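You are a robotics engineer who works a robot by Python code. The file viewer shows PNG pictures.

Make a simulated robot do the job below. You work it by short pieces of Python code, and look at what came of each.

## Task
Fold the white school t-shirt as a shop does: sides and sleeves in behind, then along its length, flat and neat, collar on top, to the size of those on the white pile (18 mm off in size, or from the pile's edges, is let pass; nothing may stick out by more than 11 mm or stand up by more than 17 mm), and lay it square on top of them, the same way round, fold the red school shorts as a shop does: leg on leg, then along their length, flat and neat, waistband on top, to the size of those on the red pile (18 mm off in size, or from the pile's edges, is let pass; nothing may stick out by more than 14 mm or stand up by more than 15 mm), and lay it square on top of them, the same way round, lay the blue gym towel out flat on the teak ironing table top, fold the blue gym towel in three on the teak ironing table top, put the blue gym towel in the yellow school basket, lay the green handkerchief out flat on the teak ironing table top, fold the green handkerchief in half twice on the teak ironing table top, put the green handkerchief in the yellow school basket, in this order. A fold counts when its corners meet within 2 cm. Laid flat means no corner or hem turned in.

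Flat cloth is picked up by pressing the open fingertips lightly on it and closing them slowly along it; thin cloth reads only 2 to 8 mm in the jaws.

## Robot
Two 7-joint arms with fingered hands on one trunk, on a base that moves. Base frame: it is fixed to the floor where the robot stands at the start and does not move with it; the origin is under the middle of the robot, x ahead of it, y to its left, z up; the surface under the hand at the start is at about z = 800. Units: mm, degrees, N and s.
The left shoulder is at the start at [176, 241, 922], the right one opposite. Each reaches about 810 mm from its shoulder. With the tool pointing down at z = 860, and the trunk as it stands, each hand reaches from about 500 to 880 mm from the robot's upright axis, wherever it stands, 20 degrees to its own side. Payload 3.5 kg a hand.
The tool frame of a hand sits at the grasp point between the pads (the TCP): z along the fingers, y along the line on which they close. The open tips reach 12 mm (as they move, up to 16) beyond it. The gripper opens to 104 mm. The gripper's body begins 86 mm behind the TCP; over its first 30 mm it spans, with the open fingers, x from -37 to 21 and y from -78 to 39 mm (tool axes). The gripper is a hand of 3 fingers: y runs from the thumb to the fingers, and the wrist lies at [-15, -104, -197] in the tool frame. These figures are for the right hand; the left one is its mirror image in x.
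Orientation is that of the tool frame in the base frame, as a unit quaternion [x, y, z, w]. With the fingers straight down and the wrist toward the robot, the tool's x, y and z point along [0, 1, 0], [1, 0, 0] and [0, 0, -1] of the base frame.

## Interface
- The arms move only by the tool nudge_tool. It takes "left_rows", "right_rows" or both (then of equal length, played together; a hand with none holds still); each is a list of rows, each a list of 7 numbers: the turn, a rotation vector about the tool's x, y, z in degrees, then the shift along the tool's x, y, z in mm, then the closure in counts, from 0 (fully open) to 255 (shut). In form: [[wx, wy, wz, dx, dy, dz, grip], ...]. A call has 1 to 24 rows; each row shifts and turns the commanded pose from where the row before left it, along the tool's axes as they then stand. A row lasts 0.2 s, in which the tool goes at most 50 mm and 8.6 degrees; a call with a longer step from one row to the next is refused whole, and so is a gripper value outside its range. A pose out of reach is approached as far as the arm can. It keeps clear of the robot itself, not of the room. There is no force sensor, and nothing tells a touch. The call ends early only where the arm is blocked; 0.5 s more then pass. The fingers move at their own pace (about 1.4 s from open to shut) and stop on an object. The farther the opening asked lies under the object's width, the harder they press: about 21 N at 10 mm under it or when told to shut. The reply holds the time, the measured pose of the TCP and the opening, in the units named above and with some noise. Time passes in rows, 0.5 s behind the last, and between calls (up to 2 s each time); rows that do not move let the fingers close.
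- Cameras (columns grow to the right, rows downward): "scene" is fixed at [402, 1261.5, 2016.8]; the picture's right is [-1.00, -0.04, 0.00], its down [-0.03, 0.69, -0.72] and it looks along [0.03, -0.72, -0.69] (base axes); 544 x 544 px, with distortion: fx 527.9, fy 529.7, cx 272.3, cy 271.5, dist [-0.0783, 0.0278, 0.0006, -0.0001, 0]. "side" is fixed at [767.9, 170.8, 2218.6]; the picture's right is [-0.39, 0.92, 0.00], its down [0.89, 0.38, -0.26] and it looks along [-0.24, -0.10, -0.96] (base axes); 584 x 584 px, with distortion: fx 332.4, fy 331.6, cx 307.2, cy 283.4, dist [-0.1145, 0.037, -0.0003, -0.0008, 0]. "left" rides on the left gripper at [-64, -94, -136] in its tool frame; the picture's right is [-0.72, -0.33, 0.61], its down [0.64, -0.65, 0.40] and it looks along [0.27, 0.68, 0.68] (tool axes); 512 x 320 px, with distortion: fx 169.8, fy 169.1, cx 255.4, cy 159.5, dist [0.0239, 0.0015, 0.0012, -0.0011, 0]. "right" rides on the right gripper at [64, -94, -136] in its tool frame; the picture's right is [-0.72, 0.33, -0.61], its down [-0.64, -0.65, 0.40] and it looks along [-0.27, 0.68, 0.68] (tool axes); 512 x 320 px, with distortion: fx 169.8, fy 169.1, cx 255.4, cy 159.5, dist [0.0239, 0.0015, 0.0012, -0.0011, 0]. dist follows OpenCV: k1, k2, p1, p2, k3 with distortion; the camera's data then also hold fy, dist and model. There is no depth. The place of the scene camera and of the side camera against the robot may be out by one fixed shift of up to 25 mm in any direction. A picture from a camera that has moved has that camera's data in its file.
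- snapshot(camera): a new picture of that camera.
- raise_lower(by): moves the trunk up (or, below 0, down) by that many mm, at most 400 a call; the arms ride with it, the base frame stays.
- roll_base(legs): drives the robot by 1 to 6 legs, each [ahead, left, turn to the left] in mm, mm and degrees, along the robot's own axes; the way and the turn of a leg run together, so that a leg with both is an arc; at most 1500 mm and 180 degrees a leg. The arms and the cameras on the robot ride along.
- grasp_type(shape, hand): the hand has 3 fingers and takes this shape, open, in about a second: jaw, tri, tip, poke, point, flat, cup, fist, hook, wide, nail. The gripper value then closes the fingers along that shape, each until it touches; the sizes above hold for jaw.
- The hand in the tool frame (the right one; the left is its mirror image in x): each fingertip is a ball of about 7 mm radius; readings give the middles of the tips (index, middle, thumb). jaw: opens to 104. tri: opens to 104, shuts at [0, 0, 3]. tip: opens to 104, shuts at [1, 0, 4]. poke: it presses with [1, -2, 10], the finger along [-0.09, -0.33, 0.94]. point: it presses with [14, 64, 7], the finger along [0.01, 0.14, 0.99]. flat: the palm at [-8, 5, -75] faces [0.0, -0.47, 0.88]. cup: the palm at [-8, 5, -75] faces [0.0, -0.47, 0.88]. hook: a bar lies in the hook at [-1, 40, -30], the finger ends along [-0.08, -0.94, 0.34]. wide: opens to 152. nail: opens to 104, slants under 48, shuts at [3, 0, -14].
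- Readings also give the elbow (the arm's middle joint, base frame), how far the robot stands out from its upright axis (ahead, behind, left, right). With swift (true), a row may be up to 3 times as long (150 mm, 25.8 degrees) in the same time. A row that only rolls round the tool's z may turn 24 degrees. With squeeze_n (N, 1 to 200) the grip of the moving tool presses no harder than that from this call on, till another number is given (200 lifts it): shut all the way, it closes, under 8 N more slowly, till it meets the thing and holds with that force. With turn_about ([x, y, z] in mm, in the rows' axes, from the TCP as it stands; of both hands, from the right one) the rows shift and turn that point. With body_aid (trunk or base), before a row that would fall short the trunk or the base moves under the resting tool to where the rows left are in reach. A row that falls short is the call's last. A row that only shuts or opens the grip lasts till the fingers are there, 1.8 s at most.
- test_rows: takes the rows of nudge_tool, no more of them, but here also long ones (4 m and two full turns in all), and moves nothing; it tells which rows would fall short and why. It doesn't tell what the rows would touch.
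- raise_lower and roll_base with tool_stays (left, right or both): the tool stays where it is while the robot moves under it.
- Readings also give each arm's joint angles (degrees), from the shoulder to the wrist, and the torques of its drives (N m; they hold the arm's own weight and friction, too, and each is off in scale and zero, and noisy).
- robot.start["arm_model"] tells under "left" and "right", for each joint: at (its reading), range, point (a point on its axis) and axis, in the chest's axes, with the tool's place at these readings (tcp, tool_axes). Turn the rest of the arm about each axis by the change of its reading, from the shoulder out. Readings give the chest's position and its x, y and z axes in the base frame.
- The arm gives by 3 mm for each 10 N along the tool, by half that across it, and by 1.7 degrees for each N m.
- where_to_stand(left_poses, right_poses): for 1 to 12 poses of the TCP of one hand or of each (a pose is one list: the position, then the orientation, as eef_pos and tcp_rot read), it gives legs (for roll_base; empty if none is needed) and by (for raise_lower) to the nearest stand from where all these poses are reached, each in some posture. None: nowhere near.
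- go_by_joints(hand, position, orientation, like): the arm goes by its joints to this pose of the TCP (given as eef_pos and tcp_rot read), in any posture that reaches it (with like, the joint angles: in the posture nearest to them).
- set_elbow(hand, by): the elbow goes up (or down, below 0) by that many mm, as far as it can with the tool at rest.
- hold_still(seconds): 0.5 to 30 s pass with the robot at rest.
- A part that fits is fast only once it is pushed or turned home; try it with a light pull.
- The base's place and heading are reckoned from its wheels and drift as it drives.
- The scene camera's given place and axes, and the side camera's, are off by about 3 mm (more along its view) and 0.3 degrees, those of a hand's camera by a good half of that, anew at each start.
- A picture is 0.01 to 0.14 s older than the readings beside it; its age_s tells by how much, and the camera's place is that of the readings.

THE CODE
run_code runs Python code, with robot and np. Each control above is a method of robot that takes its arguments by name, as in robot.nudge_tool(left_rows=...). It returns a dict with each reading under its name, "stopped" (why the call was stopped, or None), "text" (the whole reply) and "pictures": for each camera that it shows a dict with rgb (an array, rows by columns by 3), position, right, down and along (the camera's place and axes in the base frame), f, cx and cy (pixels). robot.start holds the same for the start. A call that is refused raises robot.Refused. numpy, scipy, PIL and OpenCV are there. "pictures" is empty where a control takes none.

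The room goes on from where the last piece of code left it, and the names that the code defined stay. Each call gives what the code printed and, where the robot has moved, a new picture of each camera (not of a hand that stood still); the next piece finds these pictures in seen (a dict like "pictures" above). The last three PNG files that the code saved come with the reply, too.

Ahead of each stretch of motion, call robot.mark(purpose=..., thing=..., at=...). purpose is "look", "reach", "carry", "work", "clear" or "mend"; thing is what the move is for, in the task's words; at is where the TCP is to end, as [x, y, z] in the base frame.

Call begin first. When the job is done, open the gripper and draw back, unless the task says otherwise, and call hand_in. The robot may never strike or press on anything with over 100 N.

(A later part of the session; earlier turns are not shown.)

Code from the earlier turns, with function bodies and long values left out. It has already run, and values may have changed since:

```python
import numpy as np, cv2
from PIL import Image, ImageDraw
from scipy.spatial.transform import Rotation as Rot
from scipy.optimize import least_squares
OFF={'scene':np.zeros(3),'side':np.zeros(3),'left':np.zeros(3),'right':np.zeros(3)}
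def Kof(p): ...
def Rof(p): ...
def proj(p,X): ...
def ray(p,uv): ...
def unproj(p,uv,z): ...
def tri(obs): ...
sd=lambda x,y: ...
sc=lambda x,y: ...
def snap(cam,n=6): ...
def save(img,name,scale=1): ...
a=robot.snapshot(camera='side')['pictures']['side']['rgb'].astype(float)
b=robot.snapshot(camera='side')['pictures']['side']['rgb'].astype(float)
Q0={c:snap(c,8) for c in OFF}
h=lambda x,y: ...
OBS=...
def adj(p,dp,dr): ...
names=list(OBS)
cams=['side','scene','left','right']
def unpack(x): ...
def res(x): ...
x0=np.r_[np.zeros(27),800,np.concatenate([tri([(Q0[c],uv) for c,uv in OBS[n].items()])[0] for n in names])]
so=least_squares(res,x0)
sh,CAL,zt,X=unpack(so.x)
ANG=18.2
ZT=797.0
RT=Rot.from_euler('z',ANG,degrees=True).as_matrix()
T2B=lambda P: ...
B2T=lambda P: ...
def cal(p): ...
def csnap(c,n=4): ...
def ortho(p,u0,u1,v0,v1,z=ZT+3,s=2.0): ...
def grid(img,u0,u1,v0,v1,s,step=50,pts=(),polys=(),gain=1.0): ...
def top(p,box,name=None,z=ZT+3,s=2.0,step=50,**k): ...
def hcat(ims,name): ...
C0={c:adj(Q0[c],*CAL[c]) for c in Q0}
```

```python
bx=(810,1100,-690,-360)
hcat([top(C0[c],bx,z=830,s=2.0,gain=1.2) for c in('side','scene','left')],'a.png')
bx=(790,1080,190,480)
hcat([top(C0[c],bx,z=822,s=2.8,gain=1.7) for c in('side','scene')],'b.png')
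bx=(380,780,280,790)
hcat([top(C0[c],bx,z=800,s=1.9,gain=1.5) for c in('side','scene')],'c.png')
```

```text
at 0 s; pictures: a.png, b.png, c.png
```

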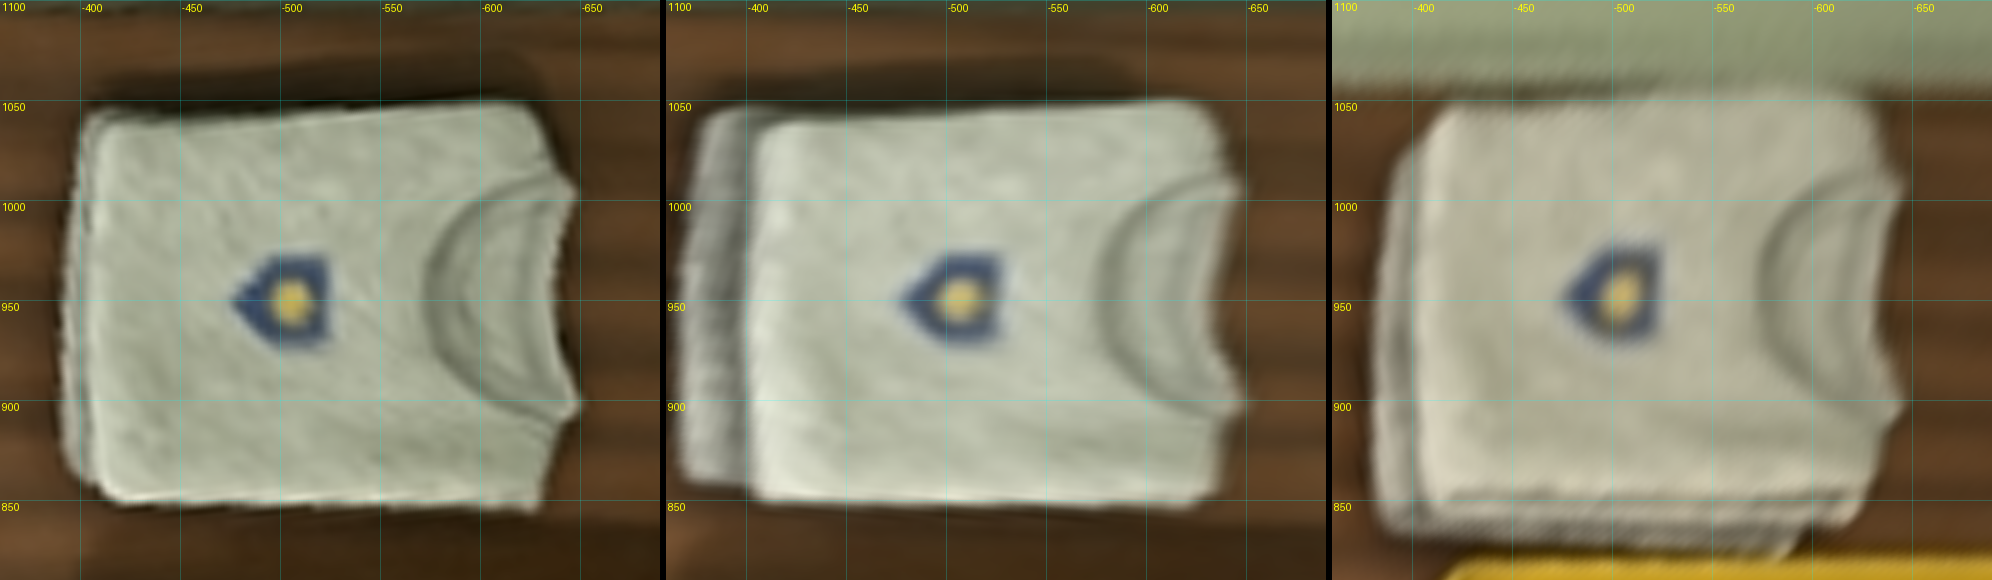

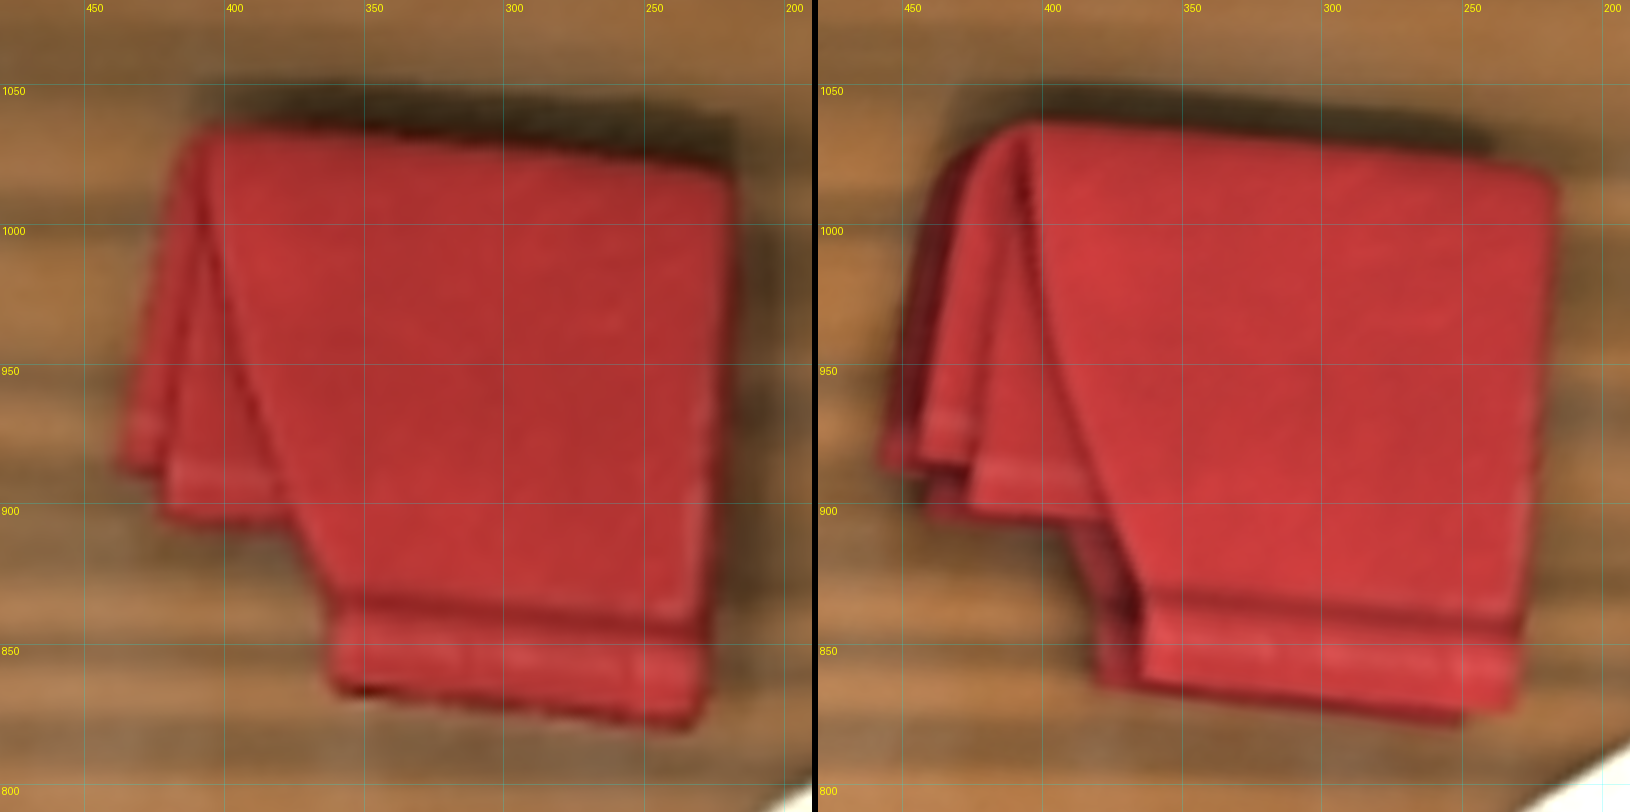

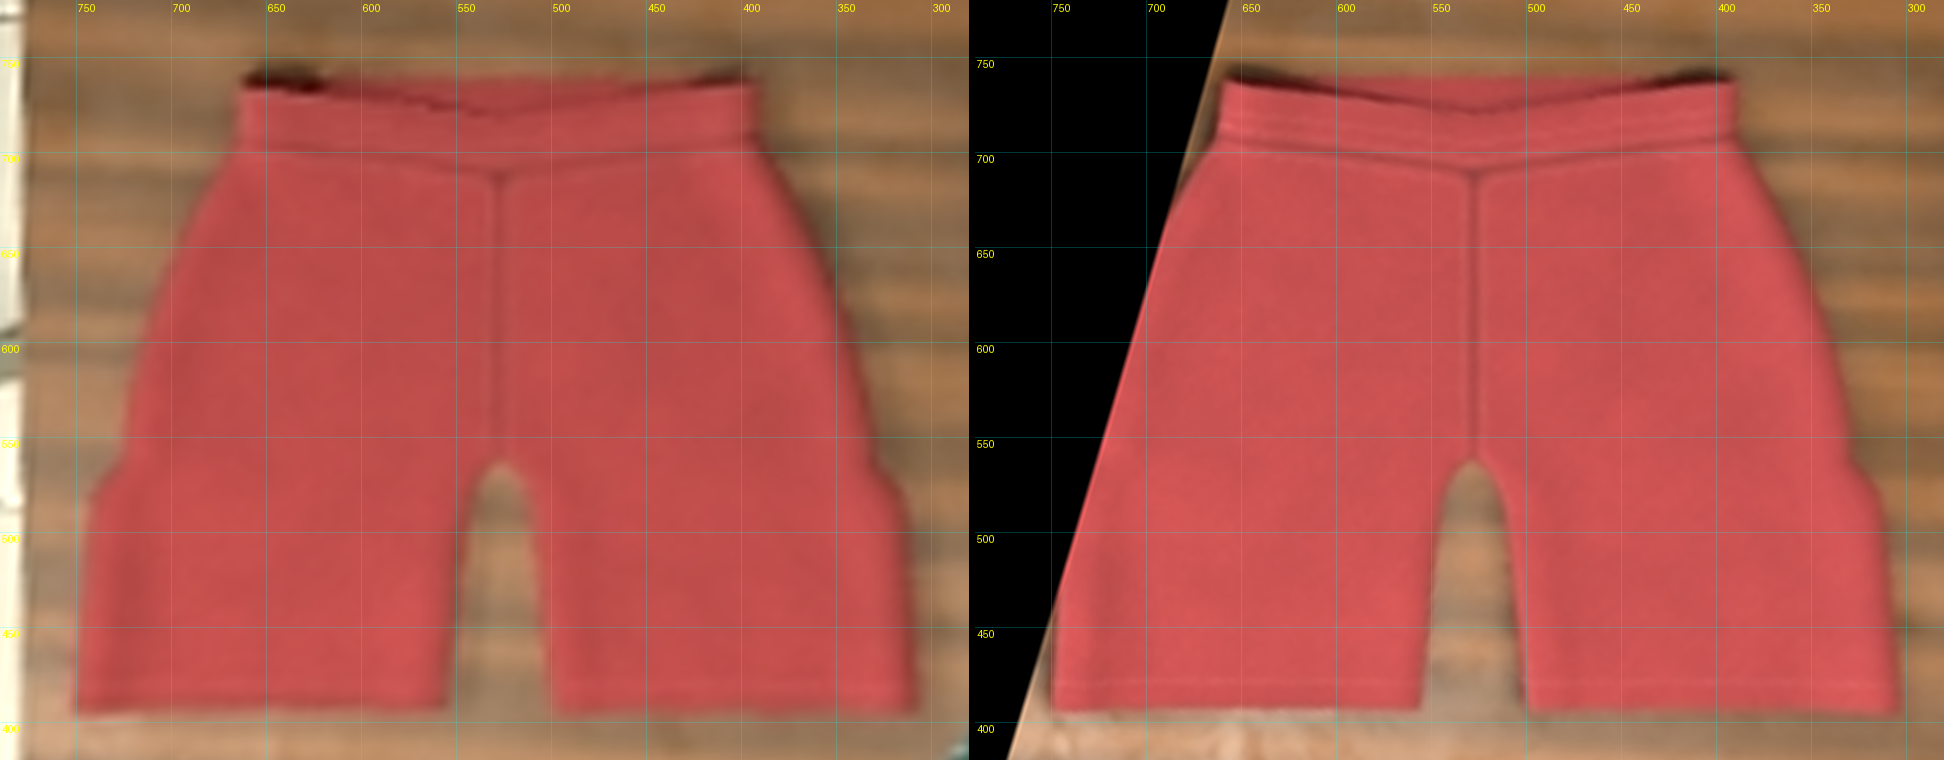

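```python
AM=robot.start['arm_model']
ST=dict(robot.start)
def rodr(a,t):
    K=np.array([[0,-a[2],a[1]],[a[2],0,-a[0]],[-a[1],a[0],0]]); return np.eye(3)+np.sin(t)*K+(1-np.cos(t))*K@K
AMn={}
for hnd,m in AM.items():
    ta=np.array(m['tool_axes']).T; u_,_,vt=np.linalg.svd(ta)
    AMn[hnd]=dict(at=np.array(m['at']),lo=np.array(m['range'])[:,0],hi=np.array(m['range'])[:,1],pt=np.array(m['point']),ax=np.array([np.array(a)/np.linalg.norm(a) for a in m['axis']]),tcp=np.array(m['tcp']),R=u_@vt)
def fk(hnd,q):
    m=AMn[hnd]; R=np.eye(3); t=np.zeros(3); pts=[];axs=[]
    for i in range(7):
        pts.append(R@m['pt'][i]+t); axs.append(R@m['ax'][i])
        Ri=rodr(m['ax'][i],np.radians(q[i]-m['at'][i])); t=t+R@(m['pt'][i]-Ri@m['pt'][i]); R=R@Ri
    return R@m['tcp']+t,R@m['R'],np.array(pts),np.array(axs)
def chest(st): return np.array(st['chest position']),np.array(st['chest axes']).T
cp,cR=chest(ST)
for hnd in AM:
    p,R,pts,_=fk(hnd,ST[hnd+'_joint angles']); print(cp+cR@p,(cR@R).round(2)); print((cp+pts@cR.T).round(0))
def ori(yaw,pitch=0,roll=0):
    # table frame. yaw: direction of tool y from +u; pitch>0: fingers point forward (along y); roll>0: fingers point toward tool x (left)
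    R0=np.array([[0,1,0],[1,0,0],[0,0,-1.]])
    return Rot.from_euler('z',yaw,degrees=True).as_matrix()@Rot.from_euler('x',roll,degrees=True).as_matrix()@Rot.from_euler('y',-pitch,degrees=True).as_matrix()@R0
def poseB(P,R): return list(T2B(P))+list(Rot.from_matrix(RT@R).as_quat())
for name,L,Rr in [
 ('side',[poseB([760,190,805],ori(-60)),poseB([760,-120,815],ori(-60))],[poseB([420,105,805],ori(80)),poseB([420,-40,815],ori(80))]),
 ('len',[poseB([880,10,805],ori(0)),poseB([420,10,815],ori(0))],[poseB([880,-140,805],ori(0)),poseB([420,-140,815],ori(0))]),
 ('pile',[poseB([1020,-620,840],ori(-45))],[poseB([870,-620,840],ori(0))])]:
    r=robot.where_to_stand(left_poses=L,right_poses=Rr); print(name,r['text'])
```

```text
[ 523.71984967   95.66200947 1153.20129834] [[-0.  1.  0.]
 [ 1.  0. -0.]
 [-0.  0. -1.]]
[[ 176.  172.  922.]
 [ 176.  239.  922.]
 [ 231.  266.  988.]
 [ 359.  301. 1154.]
 [ 390.  252. 1228.]
 [ 419.  111. 1350.]
 [ 452.  111. 1307.]]
[ 498.40458862 -271.1299769  1130.4632271 ] [[-0.  1. -0.]
 [ 1.  0. -0.]
 [-0. -0. -1.]]
[[ 176. -175.  922.]
 [ 176. -242.  922.]
 [ 214. -307.  972.]
 [ 309. -439. 1109.]
 [ 344. -405. 1189.]
 [ 394. -286. 1328.]
 [ 427. -286. 1284.]]
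side legs: [[0.0, 75.0, 0.0], [0.0, 0.0, -15.0]]
by: 0.0
len legs: None
by: None
pile legs: None
by: None
at 0 s; pictures: scene, side
```

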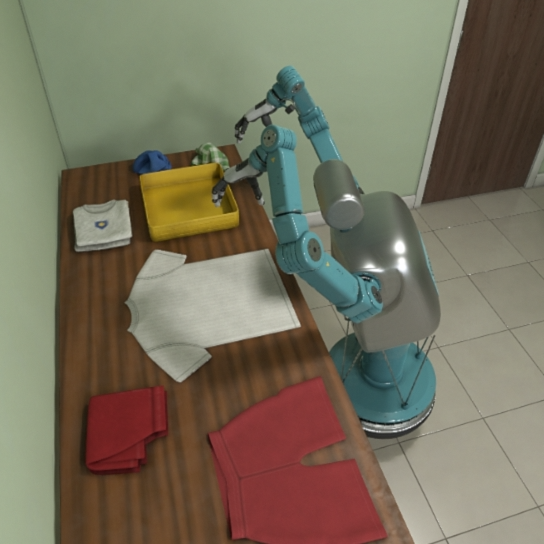

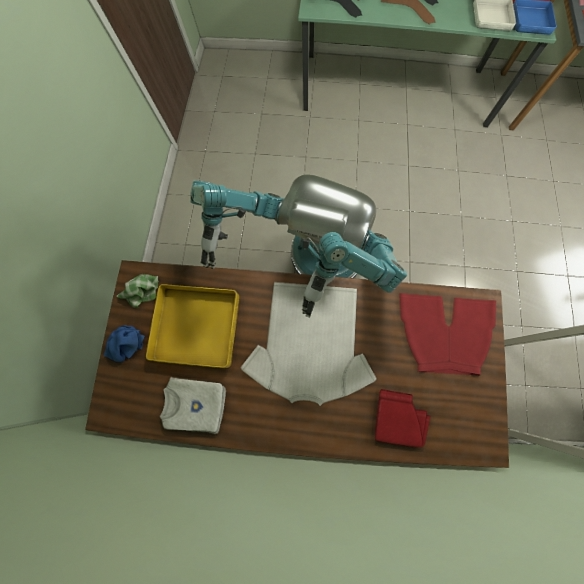

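```python
import time
def ik(hnd,p,R,q0,it=60,marg=2.0):
    m=AMn[hnd]; q=np.array(q0,float); lo=m['lo']+marg; hi=m['hi']-marg
    for k in range(it):
        pp,RR,pts,axs=fk(hnd,q)
        e=np.r_[p-pp,200*Rot.from_matrix(R@RR.T).as_rotvec()]
        if np.linalg.norm(e)<.3: break
        J=np.r_[np.cross(axs,pp-pts).T,200*axs.T]
        act=np.ones(7,bool)
        for _ in range(3):
            Ja=J*act; dq=np.degrees(Ja.T@np.linalg.solve(Ja@Ja.T+400*np.eye(6),e))
            bad=((q<=lo+1e-6)&(dq<0))|((q>=hi-1e-6)&(dq>0))
            if not (bad&act).any(): break
            act&=~bad
        mx=np.abs(dq).max()
        if mx>20: dq*=20/mx
        q=np.clip(q+dq,lo,hi)
    return q,np.linalg.norm(e)
def chestT(bu,bv,hd,fx,z,pitch):
    Rz=Rot.from_euler('z',hd,degrees=True).as_matrix()
    return np.array([bu,bv,0])+Rz@np.array([fx,0,z]),Rz@Rot.from_euler('y',pitch,degrees=True).as_matrix()
rng=np.random.default_rng(0)
def ikT(hnd,P,R,ch,q0=None,tries=4):
    cp,cR=ch; p=cR.T@(np.asarray(P,float)-cp); Rc=cR.T@R; best=None
    seeds=[q0] if q0 is not None else []
    seeds+=[[100,60,-70,70,60,-60,0],[60,40,-20,70,0,0,0],AMn[hnd]['at'],[120,80,-90,60,90,-90,30]][:tries]
    for s_ in seeds:
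        q,e=ik(hnd,p,Rc,s_,it=40)
        if best is None or e<best[1]: best=(q,e)
        if e<1: break
    return best
t=time.time()
for nm,ch in [('now',chestT(0,0,0,157.8,930.5,26.05)),('up200',chestT(0,0,0,157.8,1130,26.05)),('upright1200',chestT(0,0,0,0,1200,0))]:
  for yaw,pit in [(0,0),(0,30),(-45,0),(-90,0)]:
    print(nm,yaw,pit)
    for v in (400,200,0,-150):
        print('   v',v,''.join('#' if ikT('left',[u,v,805],ori(yaw,pit),ch,tries=3)[1]<1 else '.' for u in range(250,1051,50)))
print(time.time()-t)
```

```text
now 0 0
   v 400 ....########.....
   v 200 ......#######....
   v 0 ..##########.....
   v -150 ...######........
now 0 30
   v 400 ......########...
   v 200 ........######...
   v 0 #....#########...
   v -150 .....######......
now -45 0
   v 400 ###########......
   v 200 .....#######.....
   v 0 ....#######......
   v -150 ##########.......
now -90 0
   v 400 #########........
   v 200 ...#######.......
   v 0 ..########.......
   v -150 #########........
up200 0 0
   v 400 ...#########.....
   v 200 .....########....
   v 0 ############.....
   v -150 ...######........
up200 0 30
   v 400 #############....
   v 200 ......########...
   v 0 #############....
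   v -150 ##########.......
up200 -45 0
   v 400 ###########......
   v 200 ....########.....
   v 0 ...########......
   v -150 ##########.......
up200 -90 0
   v 400 #########........
   v 200 ...#######.......
   v 0 ..########.......
   v -150 #########........
upright1200 0 0
   v 400 ########.........
   v 200 .########........
   v 0 ########.........
   v -150 #####............
upright1200 0 30
   v 400 #########........
   v 200 ##########.......
   v 0 #########........
   v -150 ######...........
upright1200 -45 0
   v 400 #######..........
   v 200 ########.........
   v 0 ########.........
   v -150 ######...........
upright1200 -90 0
   v 400 #####............
   v 200 #######..........
   v 0 ######...........
   v -150 #####............
32.89388132095337
at 0 s; pictures: none, as the robot has not moved
```

```python
def pB(P,R): return list(map(float,P))+list(map(float,Rot.from_matrix(R).as_quat()))
for P,R in [([880,240,805],ori(0)),([950,240,805],ori(0)),([1000,240,805],ori(0,30)),([1050,240,805],ori(0,30)),([400,240,805],ori(0)),([300,240,805],ori(0)),([900,240,1300],ori(0)),([800,240,1500],ori(0)),([1000,240,1500],ori(0,53)),([1100,240,1500],ori(0,53))]:
    r=robot.where_to_stand(left_poses=[pB(P,R)]); print(P,r['text'].replace('\n',' '))
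# test rows: left from (523.8,95.9,1152.5): tool x=+Y, y=+X, z=-Z
for P in [[880,240,805],[420,240,805],[420,0,805],[350,240,805],[800,240,1500],[500,240,1500]]:
    r=robot.test_rows(left_rows=[[0,0,0,P[1]-95.9,P[0]-523.8,1152.5-P[2],0]]); print(P,r['text'])
```

```text
[880, 240, 805] legs: [[75.0, 0.0, 0.0], [0.0, 0.0, -30.0]] by: 0.0
[950, 240, 805] legs: [[225.0, 0.0, 0.0], [0.0, 0.0, -30.0]] by: 200.0
[1000, 240, 805] legs: [[75.0, 0.0, 0.0], [0.0, 0.0, -30.0]] by: 0.0
[1050, 240, 805] legs: [[225.0, 75.0, 0.0], [0.0, 0.0, -30.0]] by: 200.0
[400, 240, 805] legs: [] by: 200.0
[300, 240, 805] legs: [] by: 300.0
[900, 240, 1300] legs: [[225.0, 0.0, 0.0], [0.0, 0.0, -30.0]] by: 400.0
[800, 240, 1500] legs: [[225.0, -75.0, 0.0]] by: 700.0
[1000, 240, 1500] legs: [[225.0, 0.0, 0.0], [0.0, 0.0, -30.0]] by: 400.0
[1100, 240, 1500] legs: [[225.0, 0.0, 0.0], [0.0, 0.0, -60.0]] by: 600.0
[880, 240, 805] left hand would fall short: row 1 (row 1: the arm is stretched; short by 36.0 mm and 0.0 degrees; no clear posture reaches the last pose from here; it does with the base 100.0 mm ahead and 0.0 to the left; it does with the tool turned by [21.0, -21.0, 0.0] degrees about the base axes; with body_aid the robot looks for a place from which the rows are in reach)
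left fingertips at the last pose, as now bent (base frame): [[938.0, 235.0, 803.0], [939.0, 252.0, 802.0], [821.0, 241.0, 804.0]]
[420, 240, 805] left hand would fall short: row 1 (row 1: joint 4 at its end (1 is at the shoulder); short by 95.0 mm and 0.0 degrees; the last pose is in reach with the trunk moved by 200.0 mm; with body_aid the robot looks for a place from which the rows are in reach)
left fingertips at the last pose, as now bent (base frame): [[478.0, 235.0, 803.0], [479.0, 252.0, 802.0], [361.0, 241.0, 804.0]]
[420, 0, 805] every row is in reach
left fingertips at the last pose, as now bent (base frame): [[478.0, -5.0, 803.0], [479.0, 12.0, 802.0], [361.0, 1.0, 804.0]]
[350, 240, 805] left hand would fall short: row 1 (row 1: joint 4 at its end (1 is at the shoulder); short by 136.0 mm and 0.0 degrees; the last pose is in reach with the trunk moved by 250.0 mm; with body_aid the robot looks for a place from which the rows are in reach)
left fingertips at the last pose, as now bent (base frame): [[408.0, 235.0, 803.0], [409.0, 252.0, 802.0], [291.0, 241.0, 804.0]]
[800, 240, 1500] left hand would fall short: row 1 (row 1: joint 1, 6 at its end (1 is at the shoulder); short by 397.0 mm and 0.0 degrees; no clear posture reaches the last pose from here; it does with the base 450.0 mm ahead and 0.0 to the left and the trunk moved by 300.0; with body_aid the robot looks for a place from which the rows are in reach)
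left fingertips at the last pose, as now bent (base frame): [[858.0, 235.0, 1498.0], [859.0, 252.0, 1497.0], [741.0, 241.0, 1499.0]]
[500, 240, 1500] left hand would fall short: row 1 (row 1: joint 1, 6 at its end (1 is at the shoulder); short by 353.0 mm and 0.0 degrees; the last pose is in reach with the trunk moved by 400.0 mm; with body_aid the robot looks for a place from which the rows are in reach)
left fingertips at the last pose, as now bent (base frame): [[558.0, 235.0, 1498.0], [559.0, 252.0, 1497.0], [441.0, 241.0, 1499.0]]
at 0 s; pictures: scene, side
```

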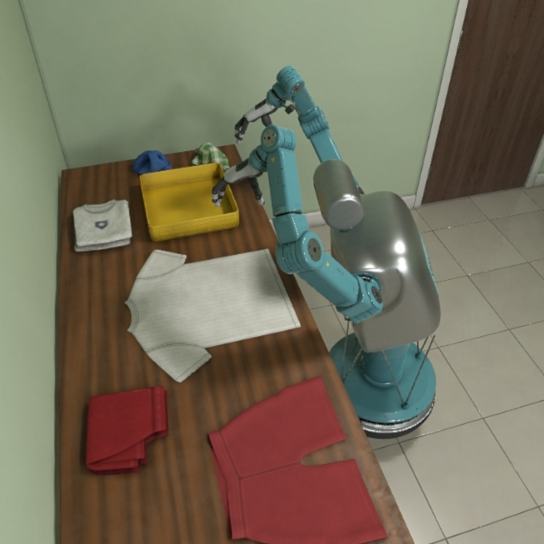

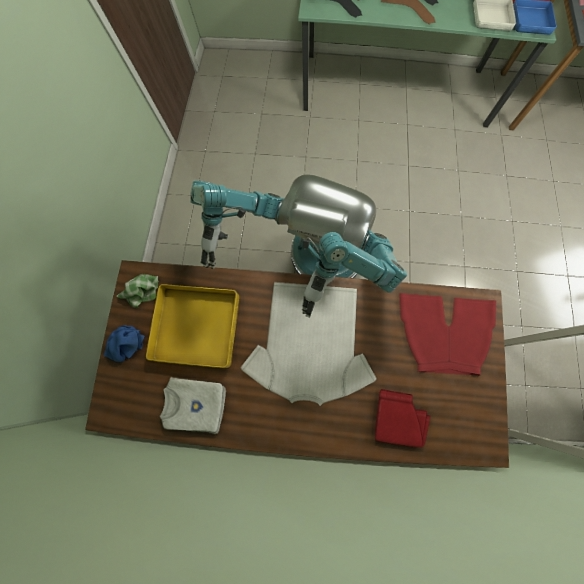

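```python
def upd(r):
    global ST
    for k,v in r.items():
        if k not in('pictures','text'): ST[k]=v
    if r.get('stopped'): print('STOPPED:',r['stopped'])
    return r
robot.mark(purpose='reach',thing='white school t-shirt',at=list(map(float,T2B([760,190,810]))))
r=upd(robot.raise_lower(by=200,tool_stays='both')); print(r['text'])
```

```text
time_s: 3.7
left_eef_pos: [523.9, 95.8, 1152.1]
left_tcp_rot: [0.707, 0.707, 0.0, 0.0]
left_width: 103.9
left_shape: jaw
left_fingertips: [[-6.6, 57.7, 3.3], [11.2, 59.1, 3.8], [-0.4, -58.9, 1.8]]
left_joint angles: [131.2, 29.2, -84.3, 99.5, 84.3, -93.2, 69.8]
left_joint torques: [10.88, -0.45, 6.0, -2.48, -0.64, 0.22, 0.06]
left_elbow: [329.0, 364.3, 1265.0]
right_eef_pos: [498.0, -270.0, 1130.1]
right_tcp_rot: [0.707, 0.707, 0.0, 0.001]
right_width: 103.6
right_shape: jaw
right_fingertips: [[6.2, 58.1, 2.9], [-9.9, 58.7, 4.1], [-0.2, -58.4, 1.9]]
right_joint angles: [135.8, 60.5, -91.1, 113.2, 87.6, -87.5, 52.7]
right_joint torques: [13.28, -4.44, 3.56, -2.19, -0.37, 0.41, 0.14]
right_elbow: [232.4, -489.6, 1223.3]
trunk travel left (down, up): [-225.0, 529.0]
robot x, y, heading: [-0.2, 2.3, -0.1]
stands out: [600.0, 240.0, 425.0, 554.0]
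chest position: [71.1, -0.1, 1128.0]
chest axes: [[0.9805, 0.0, -0.1967], [0.0, 1.0, 0.0], [0.1967, 0.0, 0.9805]]
at 4 s; pictures: scene, side
```

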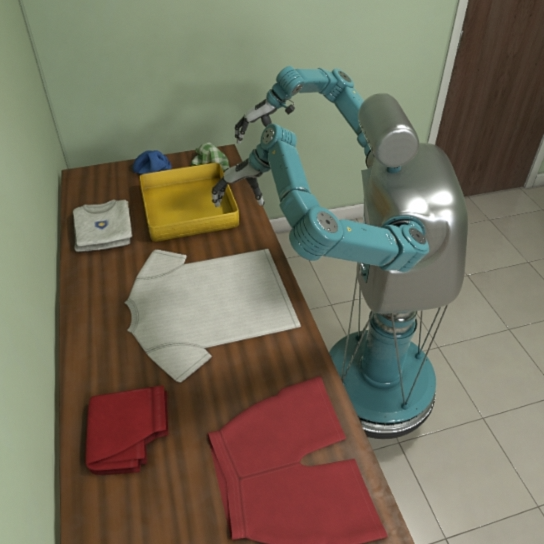

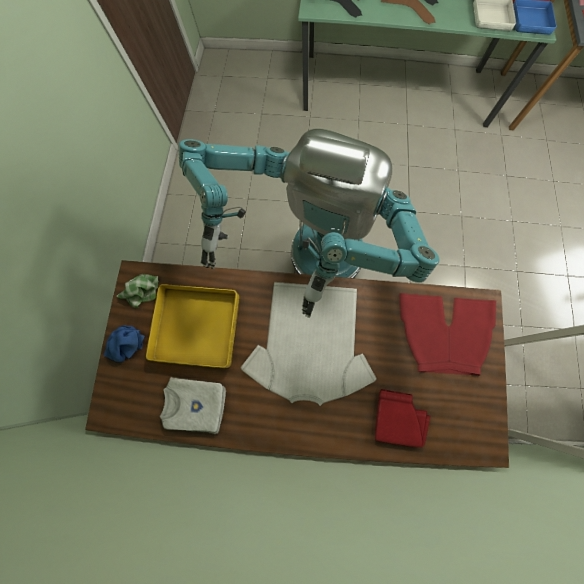

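```python
def trunk(by):
    pit=max(0,26.05-(26.05-11.34)*by/200); z=930.5+by*0.9875
    return 360*np.sin(np.radians(pit)),z,pit
def evalpath(hnd,path,ch,q0=None):
    qs=[];es=[];q=q0;W=[];E=[]
    for P,R in path:
        q,e=ikT(hnd,P,R,ch,q0=q,tries=(2 if len(qs)==0 else 0)); qs.append(q);es.append(e)
        pts=fk(hnd,q)[2]; W.append(pts[5]);E.append(pts[3])
    qs=np.array(qs); m=AMn[hnd]
    return dict(err=max(es),q=qs,elb=qs[:,3].min(),elbmax=qs[:,3].max(),j6=np.abs(qs[:,5]).max(),W=np.array(W),E=np.array(E))
def arc(P0,P1,h,yaw0,yaw1,p0,p1,n=7):
    P0=np.array(P0,float);P1=np.array(P1,float)
    return [(P0+(P1-P0)*(1-np.cos(np.pi*t))/2+[0,0,h*np.sin(np.pi*t)],ori(yaw0+(yaw1-yaw0)*t,p0+(p1-p0)*t)) for t in np.linspace(0,1,n)]
paths={'Lfar':('left',arc([740,165,808],[740,-97,820],120,-75,-100,0,-30)),'Rnear':('right',arc([425,95,808],[425,-27,820],55,90,90,0,30)),
'Rfar':('right',arc([740,-295,808],[740,-33,820],120,75,100,0,-30)),'Lnear':('left',arc([425,-225,808],[425,-103,820],55,-90,-90,0,30)),
'Lfar2':('left',arc([740,-295,808],[740,-33,820],120,-100,-75,0,30)),'Rnear2':('right',arc([425,-225,808],[425,-103,820],55,90,90,0,-30))}
for bu,bv,hd in [(130,-65,0),(160,-65,0),(130,-65,-18)]:
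    ch=chestT(bu,bv,hd,*trunk(200)); print(bu,bv,hd)
    for k,(hn,pa) in paths.items():
        o=evalpath(hn,pa,ch); print('  ',k,round(o['err'],1),o['q'][0].round(),o['q'][-1].round(),o['W'][0].round(),o['W'][-1].round())
```

```text
130 -65 0
   Lfar 17.5 [ 80.  39. -73.  61. 107. -65. -63.] [ 93. -21. -90.  14.  91. -76. -66.] [540. 335. -17.] [536. -30.  23.]
   Rnear 0.3 [ 77.   1. -93. 108.  54. -59.  19.] [ 66.  43. -95. 129.  53. -18.  -2.] [259.  56. -73.] [ 272. -151. -139.]
   Rfar 17.6 [ 80.  39. -73.  61. 107. -65. -63.] [ 93. -21. -90.  14.  91. -76. -66.] [ 541. -335.  -17.] [536.  30.  23.]
   Lnear 0.3 [ 77.   1. -93. 108.  54. -59.  19.] [ 66.  43. -95. 129.  53. -17.  -2.] [259. -55. -73.] [ 272.  151. -139.]
   Lfar2 68.2 [ 87. -21. -90.  25. 113. -47. -66.] [ 73.  28. -75.  65. 132. -40. -77.] [505. -74. -26.] [532. 219. -86.]
   Rnear2 9.6 [ 71.  71. -88. 141.  78. -47. -25.] [ 84.  17. -93. 126.  70. -87.  19.] [ 258. -264.  -73.] [251. -30. -36.]
160 -65 0
   Lfar 0.5 [ 78.  45. -75.  73. 106. -61. -58.] [ 92. -21. -91.  17.  91. -79. -63.] [511. 335. -23.] [529. -42.  19.]
   Rnear 0.2 [ 75.   0. -94. 112.  49. -62.  25.] [ 62.  44. -96. 134.  39. -20.   8.] [229.  56. -79.] [ 242. -151. -145.]
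   Rfar 0.5 [ 78.  45. -75.  73. 106. -61. -58.] [ 92. -21. -91.  17.  91. -79. -63.] [ 511. -335.  -23.] [529.  42.  19.]
   Lnear 0.2 [ 75.   0. -94. 112.  49. -62.  25.] [ 62.  44. -96. 134.  39. -20.   8.] [229. -55. -79.] [ 242.  151. -145.]
   Lfar2 52.3 [ 87. -21. -90.  27. 111. -49. -63.] [ 71.  33. -76.  76. 129. -34. -72.] [497. -84. -28.] [503. 219. -92.]
   Rnear2 28.7 [ 28.  66. -43. 142.  77. -62. -32.] [  56.   12.  -73.  131.   55. -113.   11.] [ 248. -268.  -83.] [222. -30. -42.]
130 -65 -18
   Lfar 0.1 [ 72.  73. -74.  83. 116. -54. -62.] [ 91.  19. -86.  61.  86. -80. -41.] [410. 503. -43.] [541. 152.  22.]
   Rnear 0.2 [ 77. -17. -96.  91.  66. -55.   1.] [ 65.  22. -90. 113.  87. -29. -37.] [227. 149. -80.] [ 302.  -48. -132.]
   Rfar 88.4 [ 89.  -7. -72.   7. 107. -73. -88.] [ 94. -21. -97.  39.  93. -61. -56.] [ 593. -136.   -5.] [458. 118.   5.]
   Lnear 23.5 [ 74.  21. -91. 125.  43. -64.  35.] [ 46.  66. -84. 142.  16. -16.  26.] [261.  43. -73.] [ 212.  240. -151.]
   Lfar2 91.5 [ 87. -11. -71.  11. 101. -63. -71.] [  75.   21.  -45.    4.  127.  -88. -103.] [580.  78.  -8.] [ 552.  438. -129.]
   Rnear2 0.1 [ 75.  43. -86. 125.  86. -57. -33.] [ 90.  -2. -97. 109.  76. -81.   4.] [ 324. -156.  -60.] [245.  67. -37.]
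at 4 s; pictures: none, as the robot has not moved
```

```python
p=csnap('scene')
save(p['rgb'][80:450,280:500],'a.png',3.2)
def onplane(p,uv,n,d):
    r=ray(p,uv)[0]; t=(d-np.dot(n,p['position']))/np.dot(n,r); return p['position']+t*r
for uv in [(366,300),(372,311),(365,200),(450,300),(462,285)]:
    print(uv,onplane(p,uv,[0,1,0],150).round())
paths={'Lfar':('left',arc([778,177,808],[778,-105,820],125,-90,-90,0,-25,5)),'Rnear':('right',arc([418,85,808],[418,-15,820],55,90,90,0,25,5))}
t=time.time()
for bu in (150,175):
  for hd in (-8,-18,-25):
    for bv in (-100,-50,0):
        ch=chestT(bu,bv,hd,*trunk(200)); s_=''
        for k,(hn,pa) in paths.items():
            o=evalpath(hn,pa,ch); s_+=f"  {k} e{o['err']:.0f} elb{o['elb']:.0f}-{o['elbmax']:.0f} j2 {o['q'][:,1].min():.0f} wx {o['W'][:,0].min():.0f}"
        print(bu,bv,hd,s_)
```

```text
(366, 300) [143. 150. 829.]
(372, 311) [118. 150. 780.]
(365, 200) [ 193.  150. 1204.]
(450, 300) [-115.  150.  840.]
(462, 285) [-135.  150.  906.]
150 -100 -8   Lfar e0 elb35-64 j2 2 wx 516  Rnear e0 elb100-126 j2 -12 wx 218
150 -50 -8   Lfar e6 elb11-64 j2 -14 wx 523  Rnear e0 elb110-132 j2 -3 wx 225
150 0 -8   Lfar e26 elb24-65 j2 -12 wx 529  Rnear e0 elb119-137 j2 7 wx 231
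150 -100 -18   Lfar e0 elb61-79 j2 26 wx 438  Rnear e0 elb91-117 j2 -21 wx 194
150 -50 -18   Lfar e0 elb52-78 j2 16 wx 453  Rnear e0 elb101-123 j2 -12 wx 209
150 0 -18   Lfar e0 elb35-79 j2 3 wx 468  Rnear e0 elb110-127 j2 -3 wx 225
150 -100 -25   Lfar e0 elb67-87 j2 39 wx 368  Rnear e32 elb91-111 j2 -21 wx 183
150 -50 -25   Lfar e0 elb66-87 j2 31 wx 389  Rnear e0 elb95-117 j2 -19 wx 194
150 0 -25   Lfar e0 elb55-87 j2 21 wx 409  Rnear e0 elb104-121 j2 -9 wx 214
175 -100 -8   Lfar e0 elb52-74 j2 9 wx 492  Rnear e0 elb103-130 j2 -13 wx 194
175 -50 -8   Lfar e0 elb36-74 j2 -3 wx 498  Rnear e0 elb114-136 j2 -4 wx 200
175 0 -8   Lfar e8 elb11-75 j2 -19 wx 505  Rnear e0 elb123-141 j2 6 wx 207
175 -100 -18   Lfar e0 elb71-88 j2 29 wx 415  Rnear e0 elb95-122 j2 -21 wx 171
175 -50 -18   Lfar e0 elb63-87 j2 20 wx 430  Rnear e0 elb106-128 j2 -12 wx 186
175 0 -18   Lfar e0 elb50-88 j2 9 wx 445  Rnear e0 elb115-132 j2 -3 wx 201
175 -100 -25   Lfar e0 elb76-95 j2 42 wx 346  Rnear e19 elb95-116 j2 -21 wx 158
175 -50 -25   Lfar e0 elb75-94 j2 33 wx 366  Rnear e0 elb100-122 j2 -18 wx 171
175 0 -25   Lfar e0 elb65-94 j2 24 wx 387  Rnear e0 elb109-126 j2 -9 wx 192
at 4 s; pictures: a.png
```

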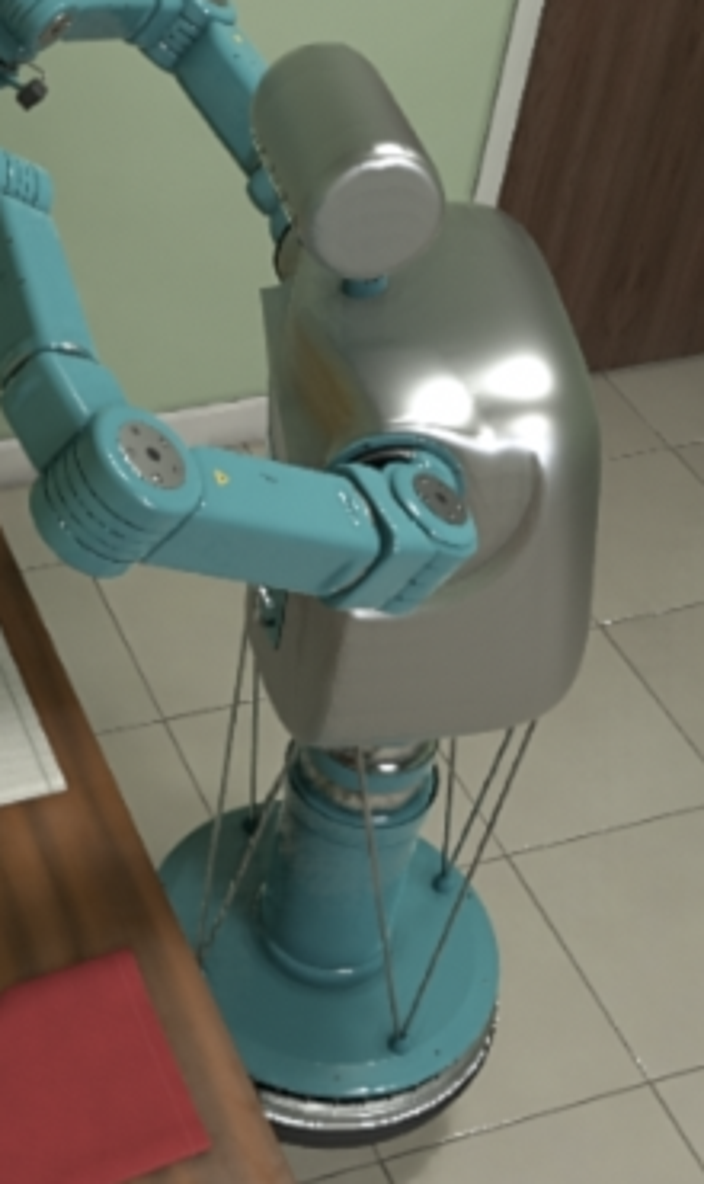

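```python
from scipy.spatial.transform import Slerp
from scipy.interpolate import PchipInterpolator, CubicSpline
# D: reported base frame -> true table frame (rotation about z and shift)
DR=RT.T.copy(); Dt=np.zeros(3)
def meas(hnd):
    return DR@np.array(ST[hnd+'_eef_pos'])+Dt, DR@Rot.from_quat(ST[hnd+'_tcp_rot']).as_matrix()
def toB(P): return [float(x) for x in DR.T@(np.asarray(P,float)-Dt)]
CMD={}; GR={'left':0,'right':0}
def sync(*hs):
    for hnd in (hs or('left','right')): CMD[hnd]=meas(hnd)
def ypr(R):
    R0=np.array([[0,1,0],[1,0,0],[0,0,-1.]]); a=Rot.from_matrix(R@R0.T).as_euler('ZXY',degrees=True); return np.array([a[0],-a[2],a[1]])
def show():
    for hnd in('left','right'):
        P,R=meas(hnd); tips=np.array(ST[hnd+'_fingertips'])
        print(hnd,'P',P.round(1),'ypr',ypr(R).round(1),'w',ST[hnd+'_width'],'meas-cmd',(P-CMD[hnd][0]).round(1),'tips',tips.tolist(),'tipz',((P+tips@R.T)[:,2]-7).round(1))
        print('     q',ST[hnd+'_joint angles'],'tau',ST[hnd+'_joint torques'])
def rows_from(hnd,poses):
    P,R=CMD[hnd]; rows=[]
    for P1,R1,g in poses:
        rows.append([float(x) for x in np.r_[np.degrees(Rot.from_matrix(R.T@R1).as_rotvec()),R.T@(np.asarray(P1)-P)]]+[int(round(g))]); P,R=np.asarray(P1,float),R1
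    return rows
def ease(t,a=.25):
    t=np.asarray(t,float); v=1/(1-a)
    return np.where(t<a,v*t*t/(2*a),np.where(t>1-a,1-v*(1-t)**2/(2*a),v*(t-a/2)))
def spline(hnd,keys,n,ts=None,start=None,a=.2):
    # keys: (P,(yaw,pitch,roll),grip); starts from the commanded pose
    P,R=CMD[hnd]; st=start if start is not None else (P,ypr(R),GR[hnd])
    K=[st]+list(keys); X=np.array([np.r_[k[0],(list(k[1])+[0,0])[:3],k[2]] for k in K],float)
    X[0,3]+=360*np.round((X[1,3]-X[0,3])/360)
    if ts is None:
        d=np.maximum(np.maximum(np.linalg.norm(np.diff(X[:,:3],axis=0),axis=1),5*np.linalg.norm(np.diff(X[:,3:6],axis=0),axis=1)),1e-3); ts=np.r_[0,np.cumsum(d)]/d.sum()
    f=PchipInterpolator(ts,X); Y=f(ease(np.arange(1,n+1)/n,a) if a else np.arange(1,n+1)/n)
    return [(y[:3],ori(*y[3:6]),y[6]) for y in Y]
def fixgrip(hnd,poses):
    out=[];g=GR[hnd]; gl=poses[-1][2]
    for i,(P,R,g1) in enumerate(poses):
        if abs(g1-gl)<10: g1=gl
        if abs(g1-g)>=10 or g1==gl: g=g1
        out.append((P,R,g))
    return out
def chk(L=None,R=None,quiet=False):
    kw={}
    for hnd,ps in(('left',L),('right',R)):
        if ps:
            rw=rows_from(hnd,ps); a=np.array(rw); kw[hnd+'_rows']=rw
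            if not quiet: print(hnd,len(rw),'max turn',np.linalg.norm(a[:,:3],axis=1).max().round(1),'max step',np.linalg.norm(a[:,3:6],axis=1).max().round(1))
    t=robot.test_rows(**kw)['text']; print(t if not quiet or 'short' in t else '',end='\n' if not quiet or 'short' in t else ''); return 'short' not in t
def go(L=None,R=None,test=True,**extra):
    n=max(len(L or []),len(R or []))
    ps={h_:fixgrip(h_,list(p_)+[p_[-1]]*(n-len(p_))) for h_,p_ in(('left',L),('right',R)) if p_}
    for i in range(0,n,24):
        part={h_:p_[i:i+24] for h_,p_ in ps.items()}
        if test and not chk(part.get('left'),part.get('right'),quiet=True): raise RuntimeError('rows would fall short')
        r=upd(robot.nudge_tool(**{h_+'_rows':rows_from(h_,p_) for h_,p_ in part.items()},**extra))
        for h_,p_ in part.items(): CMD[h_]=(np.asarray(p_[-1][0],float),p_[-1][1]); GR[h_]=int(round(p_[-1][2]))
        if r.get('stopped'): print(r['text']); raise RuntimeError('stopped')
    return r
def baseT():
    x,y,hd=ST['robot x, y, heading']; P=DR@np.array([x,y,0])+Dt; return P[0],P[1],hd+np.degrees(np.arctan2(DR[1,0],DR[0,0]))
def leg_to(bu,bv,hd):
    u,v,h0=baseT(); dth=hd-h0; d=Rot.from_euler('z',-h0,degrees=True).apply([bu-u,bv-v,0])[:2]
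    return d,dth
def mark(purpose,thing,P): robot.mark(purpose=purpose,thing=thing,at=toB(P))
d,dth=leg_to(135,-30,-18.3); print(d,dth)
r=upd(robot.roll_base(legs=[[float(d[0]),float(d[1]),0]])); print(r['text']); sync(); print(baseT()); show()
L=spline('left',[([760,120,930],(-75,0,0),110),([778,177,845],(-90,0,0),145)],20)
R_=spline('right',[([440,0,930],(65,0,0),110),([418,85,845],(90,0,0),145)],20)
chk(L,R_); print(T2B([778,177,845]),T2B([418,85,845]))
```

```text
[137.79622711  11.6065698 ] 0.0
time_s: 5.4
left_eef_pos: [664.2, 106.8, 1153.1]
left_tcp_rot: [0.708, 0.706, 0.0, 0.0]
left_width: 103.9
left_shape: jaw
left_fingertips: [[-6.6, 57.7, 3.3], [11.2, 59.1, 3.8], [-0.4, -58.9, 1.8]]
left_joint angles: [131.3, 29.2, -84.3, 99.5, 84.3, -93.3, 69.8]
left_joint torques: [10.55, 0.3, 5.57, -2.45, -0.62, 0.27, 0.06]
left_elbow: [467.6, 373.2, 1265.8]
right_eef_pos: [636.3, -260.1, 1130.5]
right_tcp_rot: [0.708, 0.706, -0.001, 0.0]
right_width: 103.6
right_shape: jaw
right_fingertips: [[6.2, 58.1, 2.9], [-9.9, 58.7, 4.1], [-0.2, -58.4, 1.9]]
right_joint angles: [135.9, 60.5, -91.1, 113.2, 87.6, -87.5, 52.7]
right_joint torques: [12.73, -4.12, 3.52, -2.12, -0.37, 0.5, 0.17]
right_elbow: [372.9, -478.6, 1224.4]
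trunk travel left (down, up): [-223.0, 531.0]
robot x, y, heading: [140.7, 9.8, -0.1]
stands out: [600.0, 240.0, 425.0, 554.0]
chest position: [210.5, 11.5, 1130.1]
chest axes: [[0.9805, -0.0033, -0.1965], [0.0033, 1.0, 0.0001], [0.1965, -0.0007, 0.9805]]
(np.float64(136.72194985093847), np.float64(-34.635796929729516), np.float64(-18.3))
left P [ 664.3 -106.  1153.1] ypr [-18.4  -0.    0. ] w 103.9 meas-cmd [0. 0. 0.] tips [[-6.6, 57.7, 3.3], [11.2, 59.1, 3.8], [-0.4, -58.9, 1.8]] tipz [1142.8 1142.3 1144.3]
     q [131.3, 29.2, -84.3, 99.5, 84.3, -93.3, 69.8] tau [10.55, 0.3, 5.57, -2.45, -0.62, 0.27, 0.06]
right P [ 523.2 -445.8 1130.5] ypr [-18.4  -0.1  -0.1] w 103.6 meas-cmd [0. 0. 0.] tips [[6.2, 58.1, 2.9], [-9.9, 58.7, 4.1], [-0.2, -58.4, 1.9]] tipz [1120.5 1119.3 1121.7]
     q [135.9, 60.5, -91.1, 113.2, 87.6, -87.5, 52.7] tau [12.73, -4.12, 3.52, -2.12, -0.37, 0.5, 0.17]
left 20 max turn 4.9 max step 27.7
right 20 max turn 7.5 max step 40.9
right hand would fall short: row 13, 14, 15, 16, 17, 18, 19, 20 (row 13: the arm would meet the robot's body; short by 5.0 mm and 1.0 degrees; the last pose is in reach with the trunk moved by 50.0 mm; with body_aid the robot looks for a place from which the rows are in reach)
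left fingertips at the last pose, as now bent (base frame): [[696.0, 354.0, 842.0], [712.0, 358.0, 841.0], [665.0, 467.0, 843.0]]
right fingertips at the last pose, as now bent (base frame): [[348.0, 265.0, 842.0], [364.0, 271.0, 841.0], [391.0, 156.0, 843.0]]
[683.79497551 411.14161972 845.        ] [370.53984946 211.30362032 845.        ]
at 5 s; pictures: scene, right, left, side
```

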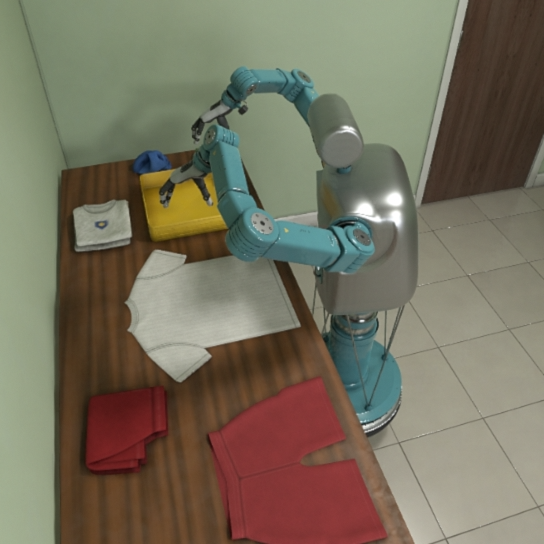

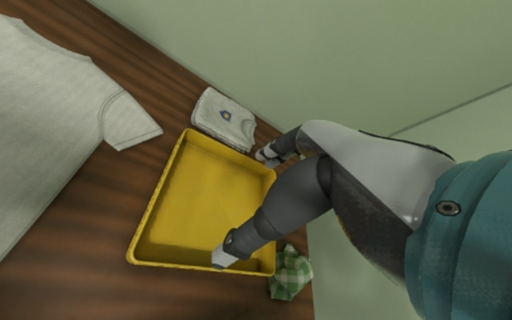

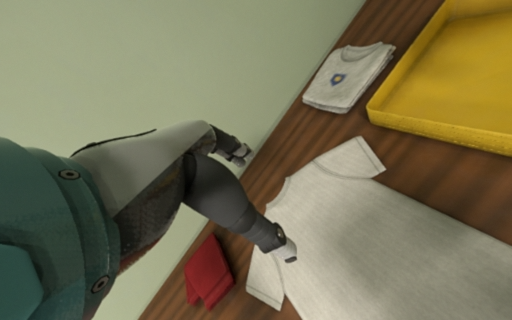

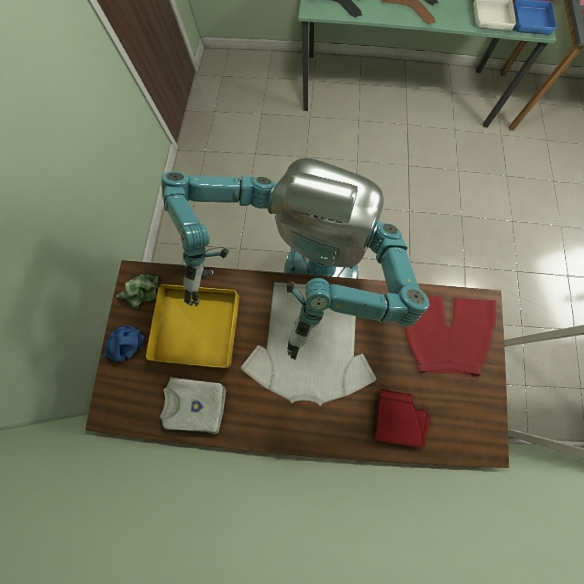

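```python
for yaw,u,mid in [(90,422,[500,0,930]),(80,422,[500,0,930]),(70,422,[500,0,930]),(60,422,[500,0,930]),(90,440,[500,0,930])]:
    R_=spline('right',[(mid,(yaw-20,0,0),110),([u,85,812],(yaw,0,0),145)],16)
    R_+=spline('right',[([u,35,865],(yaw,12,0),145),([u,-15,820],(yaw,25,0),145)],8,start=([u,85,812],(yaw,0,0),145))
    print(yaw,u,robot.test_rows(right_rows=rows_from('right',R_))['text'].split('\n')[0])
```

```text
90 422 right hand would fall short: row 15, 16, 17, 18, 19, 20, 21 (row 15: the arm would meet the robot's body; short by 3.0 mm and 0.0 degrees; another posture of the arm reaches the last pose; with body_aid the robot looks for a place from which the rows are in reach)
80 422 right hand would fall short: row 14, 15, 16, 17, 18, 19, 20, 21, 22, 23, 24 (row 14: the arm would meet the robot's body; short by 34.0 mm and 4.0 degrees; another posture of the arm reaches the last pose; with body_aid the robot looks for a place from which the rows are in reach)
70 422 right hand would fall short: row 13, 14, 15, 16, 17, 18, 19, 20, 21, 22, 23, 24 (row 13: the arm would meet the robot's body; short by 24.0 mm and 3.0 degrees; the last pose is in reach with the trunk moved by 50.0 mm; with body_aid the robot looks for a place from which the rows are in reach)
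60 422 right hand would fall short: row 13, 14, 15, 16, 17, 18, 19, 20, 21, 22, 23, 24 (row 13: the arm would meet the robot's body; short by 35.0 mm and 4.0 degrees; the last pose is in reach with the trunk moved by 50.0 mm; with body_aid the robot looks for a place from which the rows are in reach)
90 440 every row is in reach
at 5 s; pictures: scene, side
```

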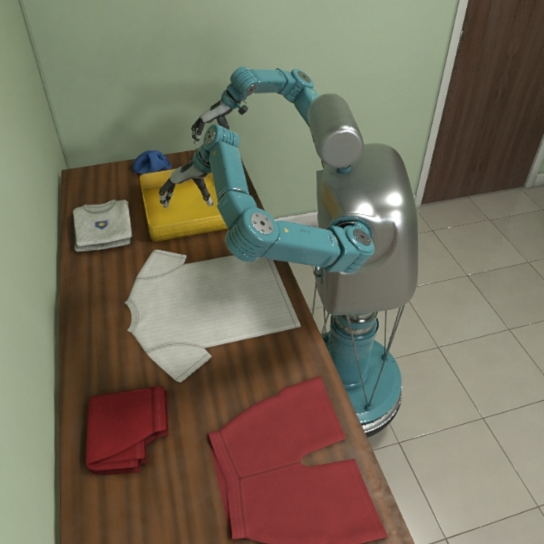

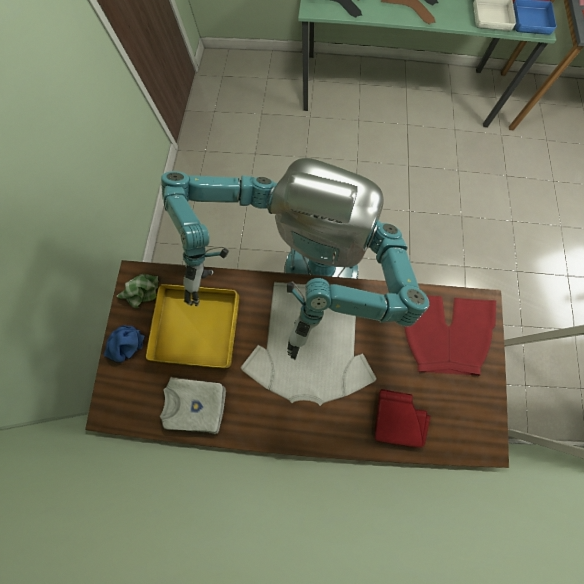

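```python
R_=spline('right',[([510,0,930],(70,0,2),110),([426,85,812],(90,0,4),145)],16)
R_+=spline('right',[([426,35,865],(90,12,4),145),([426,-15,820],(90,25,4),145)],8,start=([426,85,812],(90,0,4),145))
L=spline('left',[([760,120,930],(-75,0,0),110),([778,177,812],(-90,0,0),145)],16)
L+=spline('left',[([778,35,940],(-90,-12,0),145),([778,-105,820],(-90,-25,0),145)],8,start=([778,177,812],(-90,0,0),145))
ok=chk(L,R_)
if ok:
    L=spline('left',[([760,120,930],(-75,0,0),110),([778,177,840],(-90,0,0),145)],20)
    R_=spline('right',[([510,0,940],(70,0,2),110),([426,85,840],(90,0,4),145)],20)
    mark('reach','white school t-shirt',[778,177,840])
    go(L,R_); show()
```

```text
left 24 max turn 7.0 max step 66.0
right 24 max turn 10.6 max step 57.7
every row is in reach
left fingertips at the last pose, as now bent (base frame): [[782.0, 92.0, 793.0], [798.0, 97.0, 792.0], [755.0, 194.0, 843.0]]
right fingertips at the last pose, as now bent (base frame): [[390.0, 169.0, 842.0], [405.0, 176.0, 841.0], [426.0, 69.0, 793.0]]
left P [777.  177.2 840.1] ypr [-90.    0.1  -0. ] w 44.2 meas-cmd [-1.   0.2  0.1] tips [[-5.2, 28.7, 4.0], [11.0, 29.0, 4.4], [0.2, -30.2, 3.1]] tipz [829.2 828.8 829.9]
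     q [85.0, 63.0, -82.3, 67.3, 122.4, -69.2, -77.4] tau [9.95, 2.95, 5.86, 0.45, 0.44, 0.03, 0.1]
right P [428.5  85.3 840.7] ypr [89.8  0.1  3.8] w 45.6 meas-cmd [2.5 0.3 0.7] tips [[6.1, 28.8, 3.9], [-11.0, 30.1, 4.6], [-0.4, -30.2, 3.1]] tipz [830.3 828.5 830.5]
     q [81.1, -10.2, -92.2, 99.2, 73.5, -57.3, 1.3] tau [13.47, -3.53, 3.91, 2.48, 0.02, 0.84, 0.22]
at 10 s; pictures: scene, right, left, side
```

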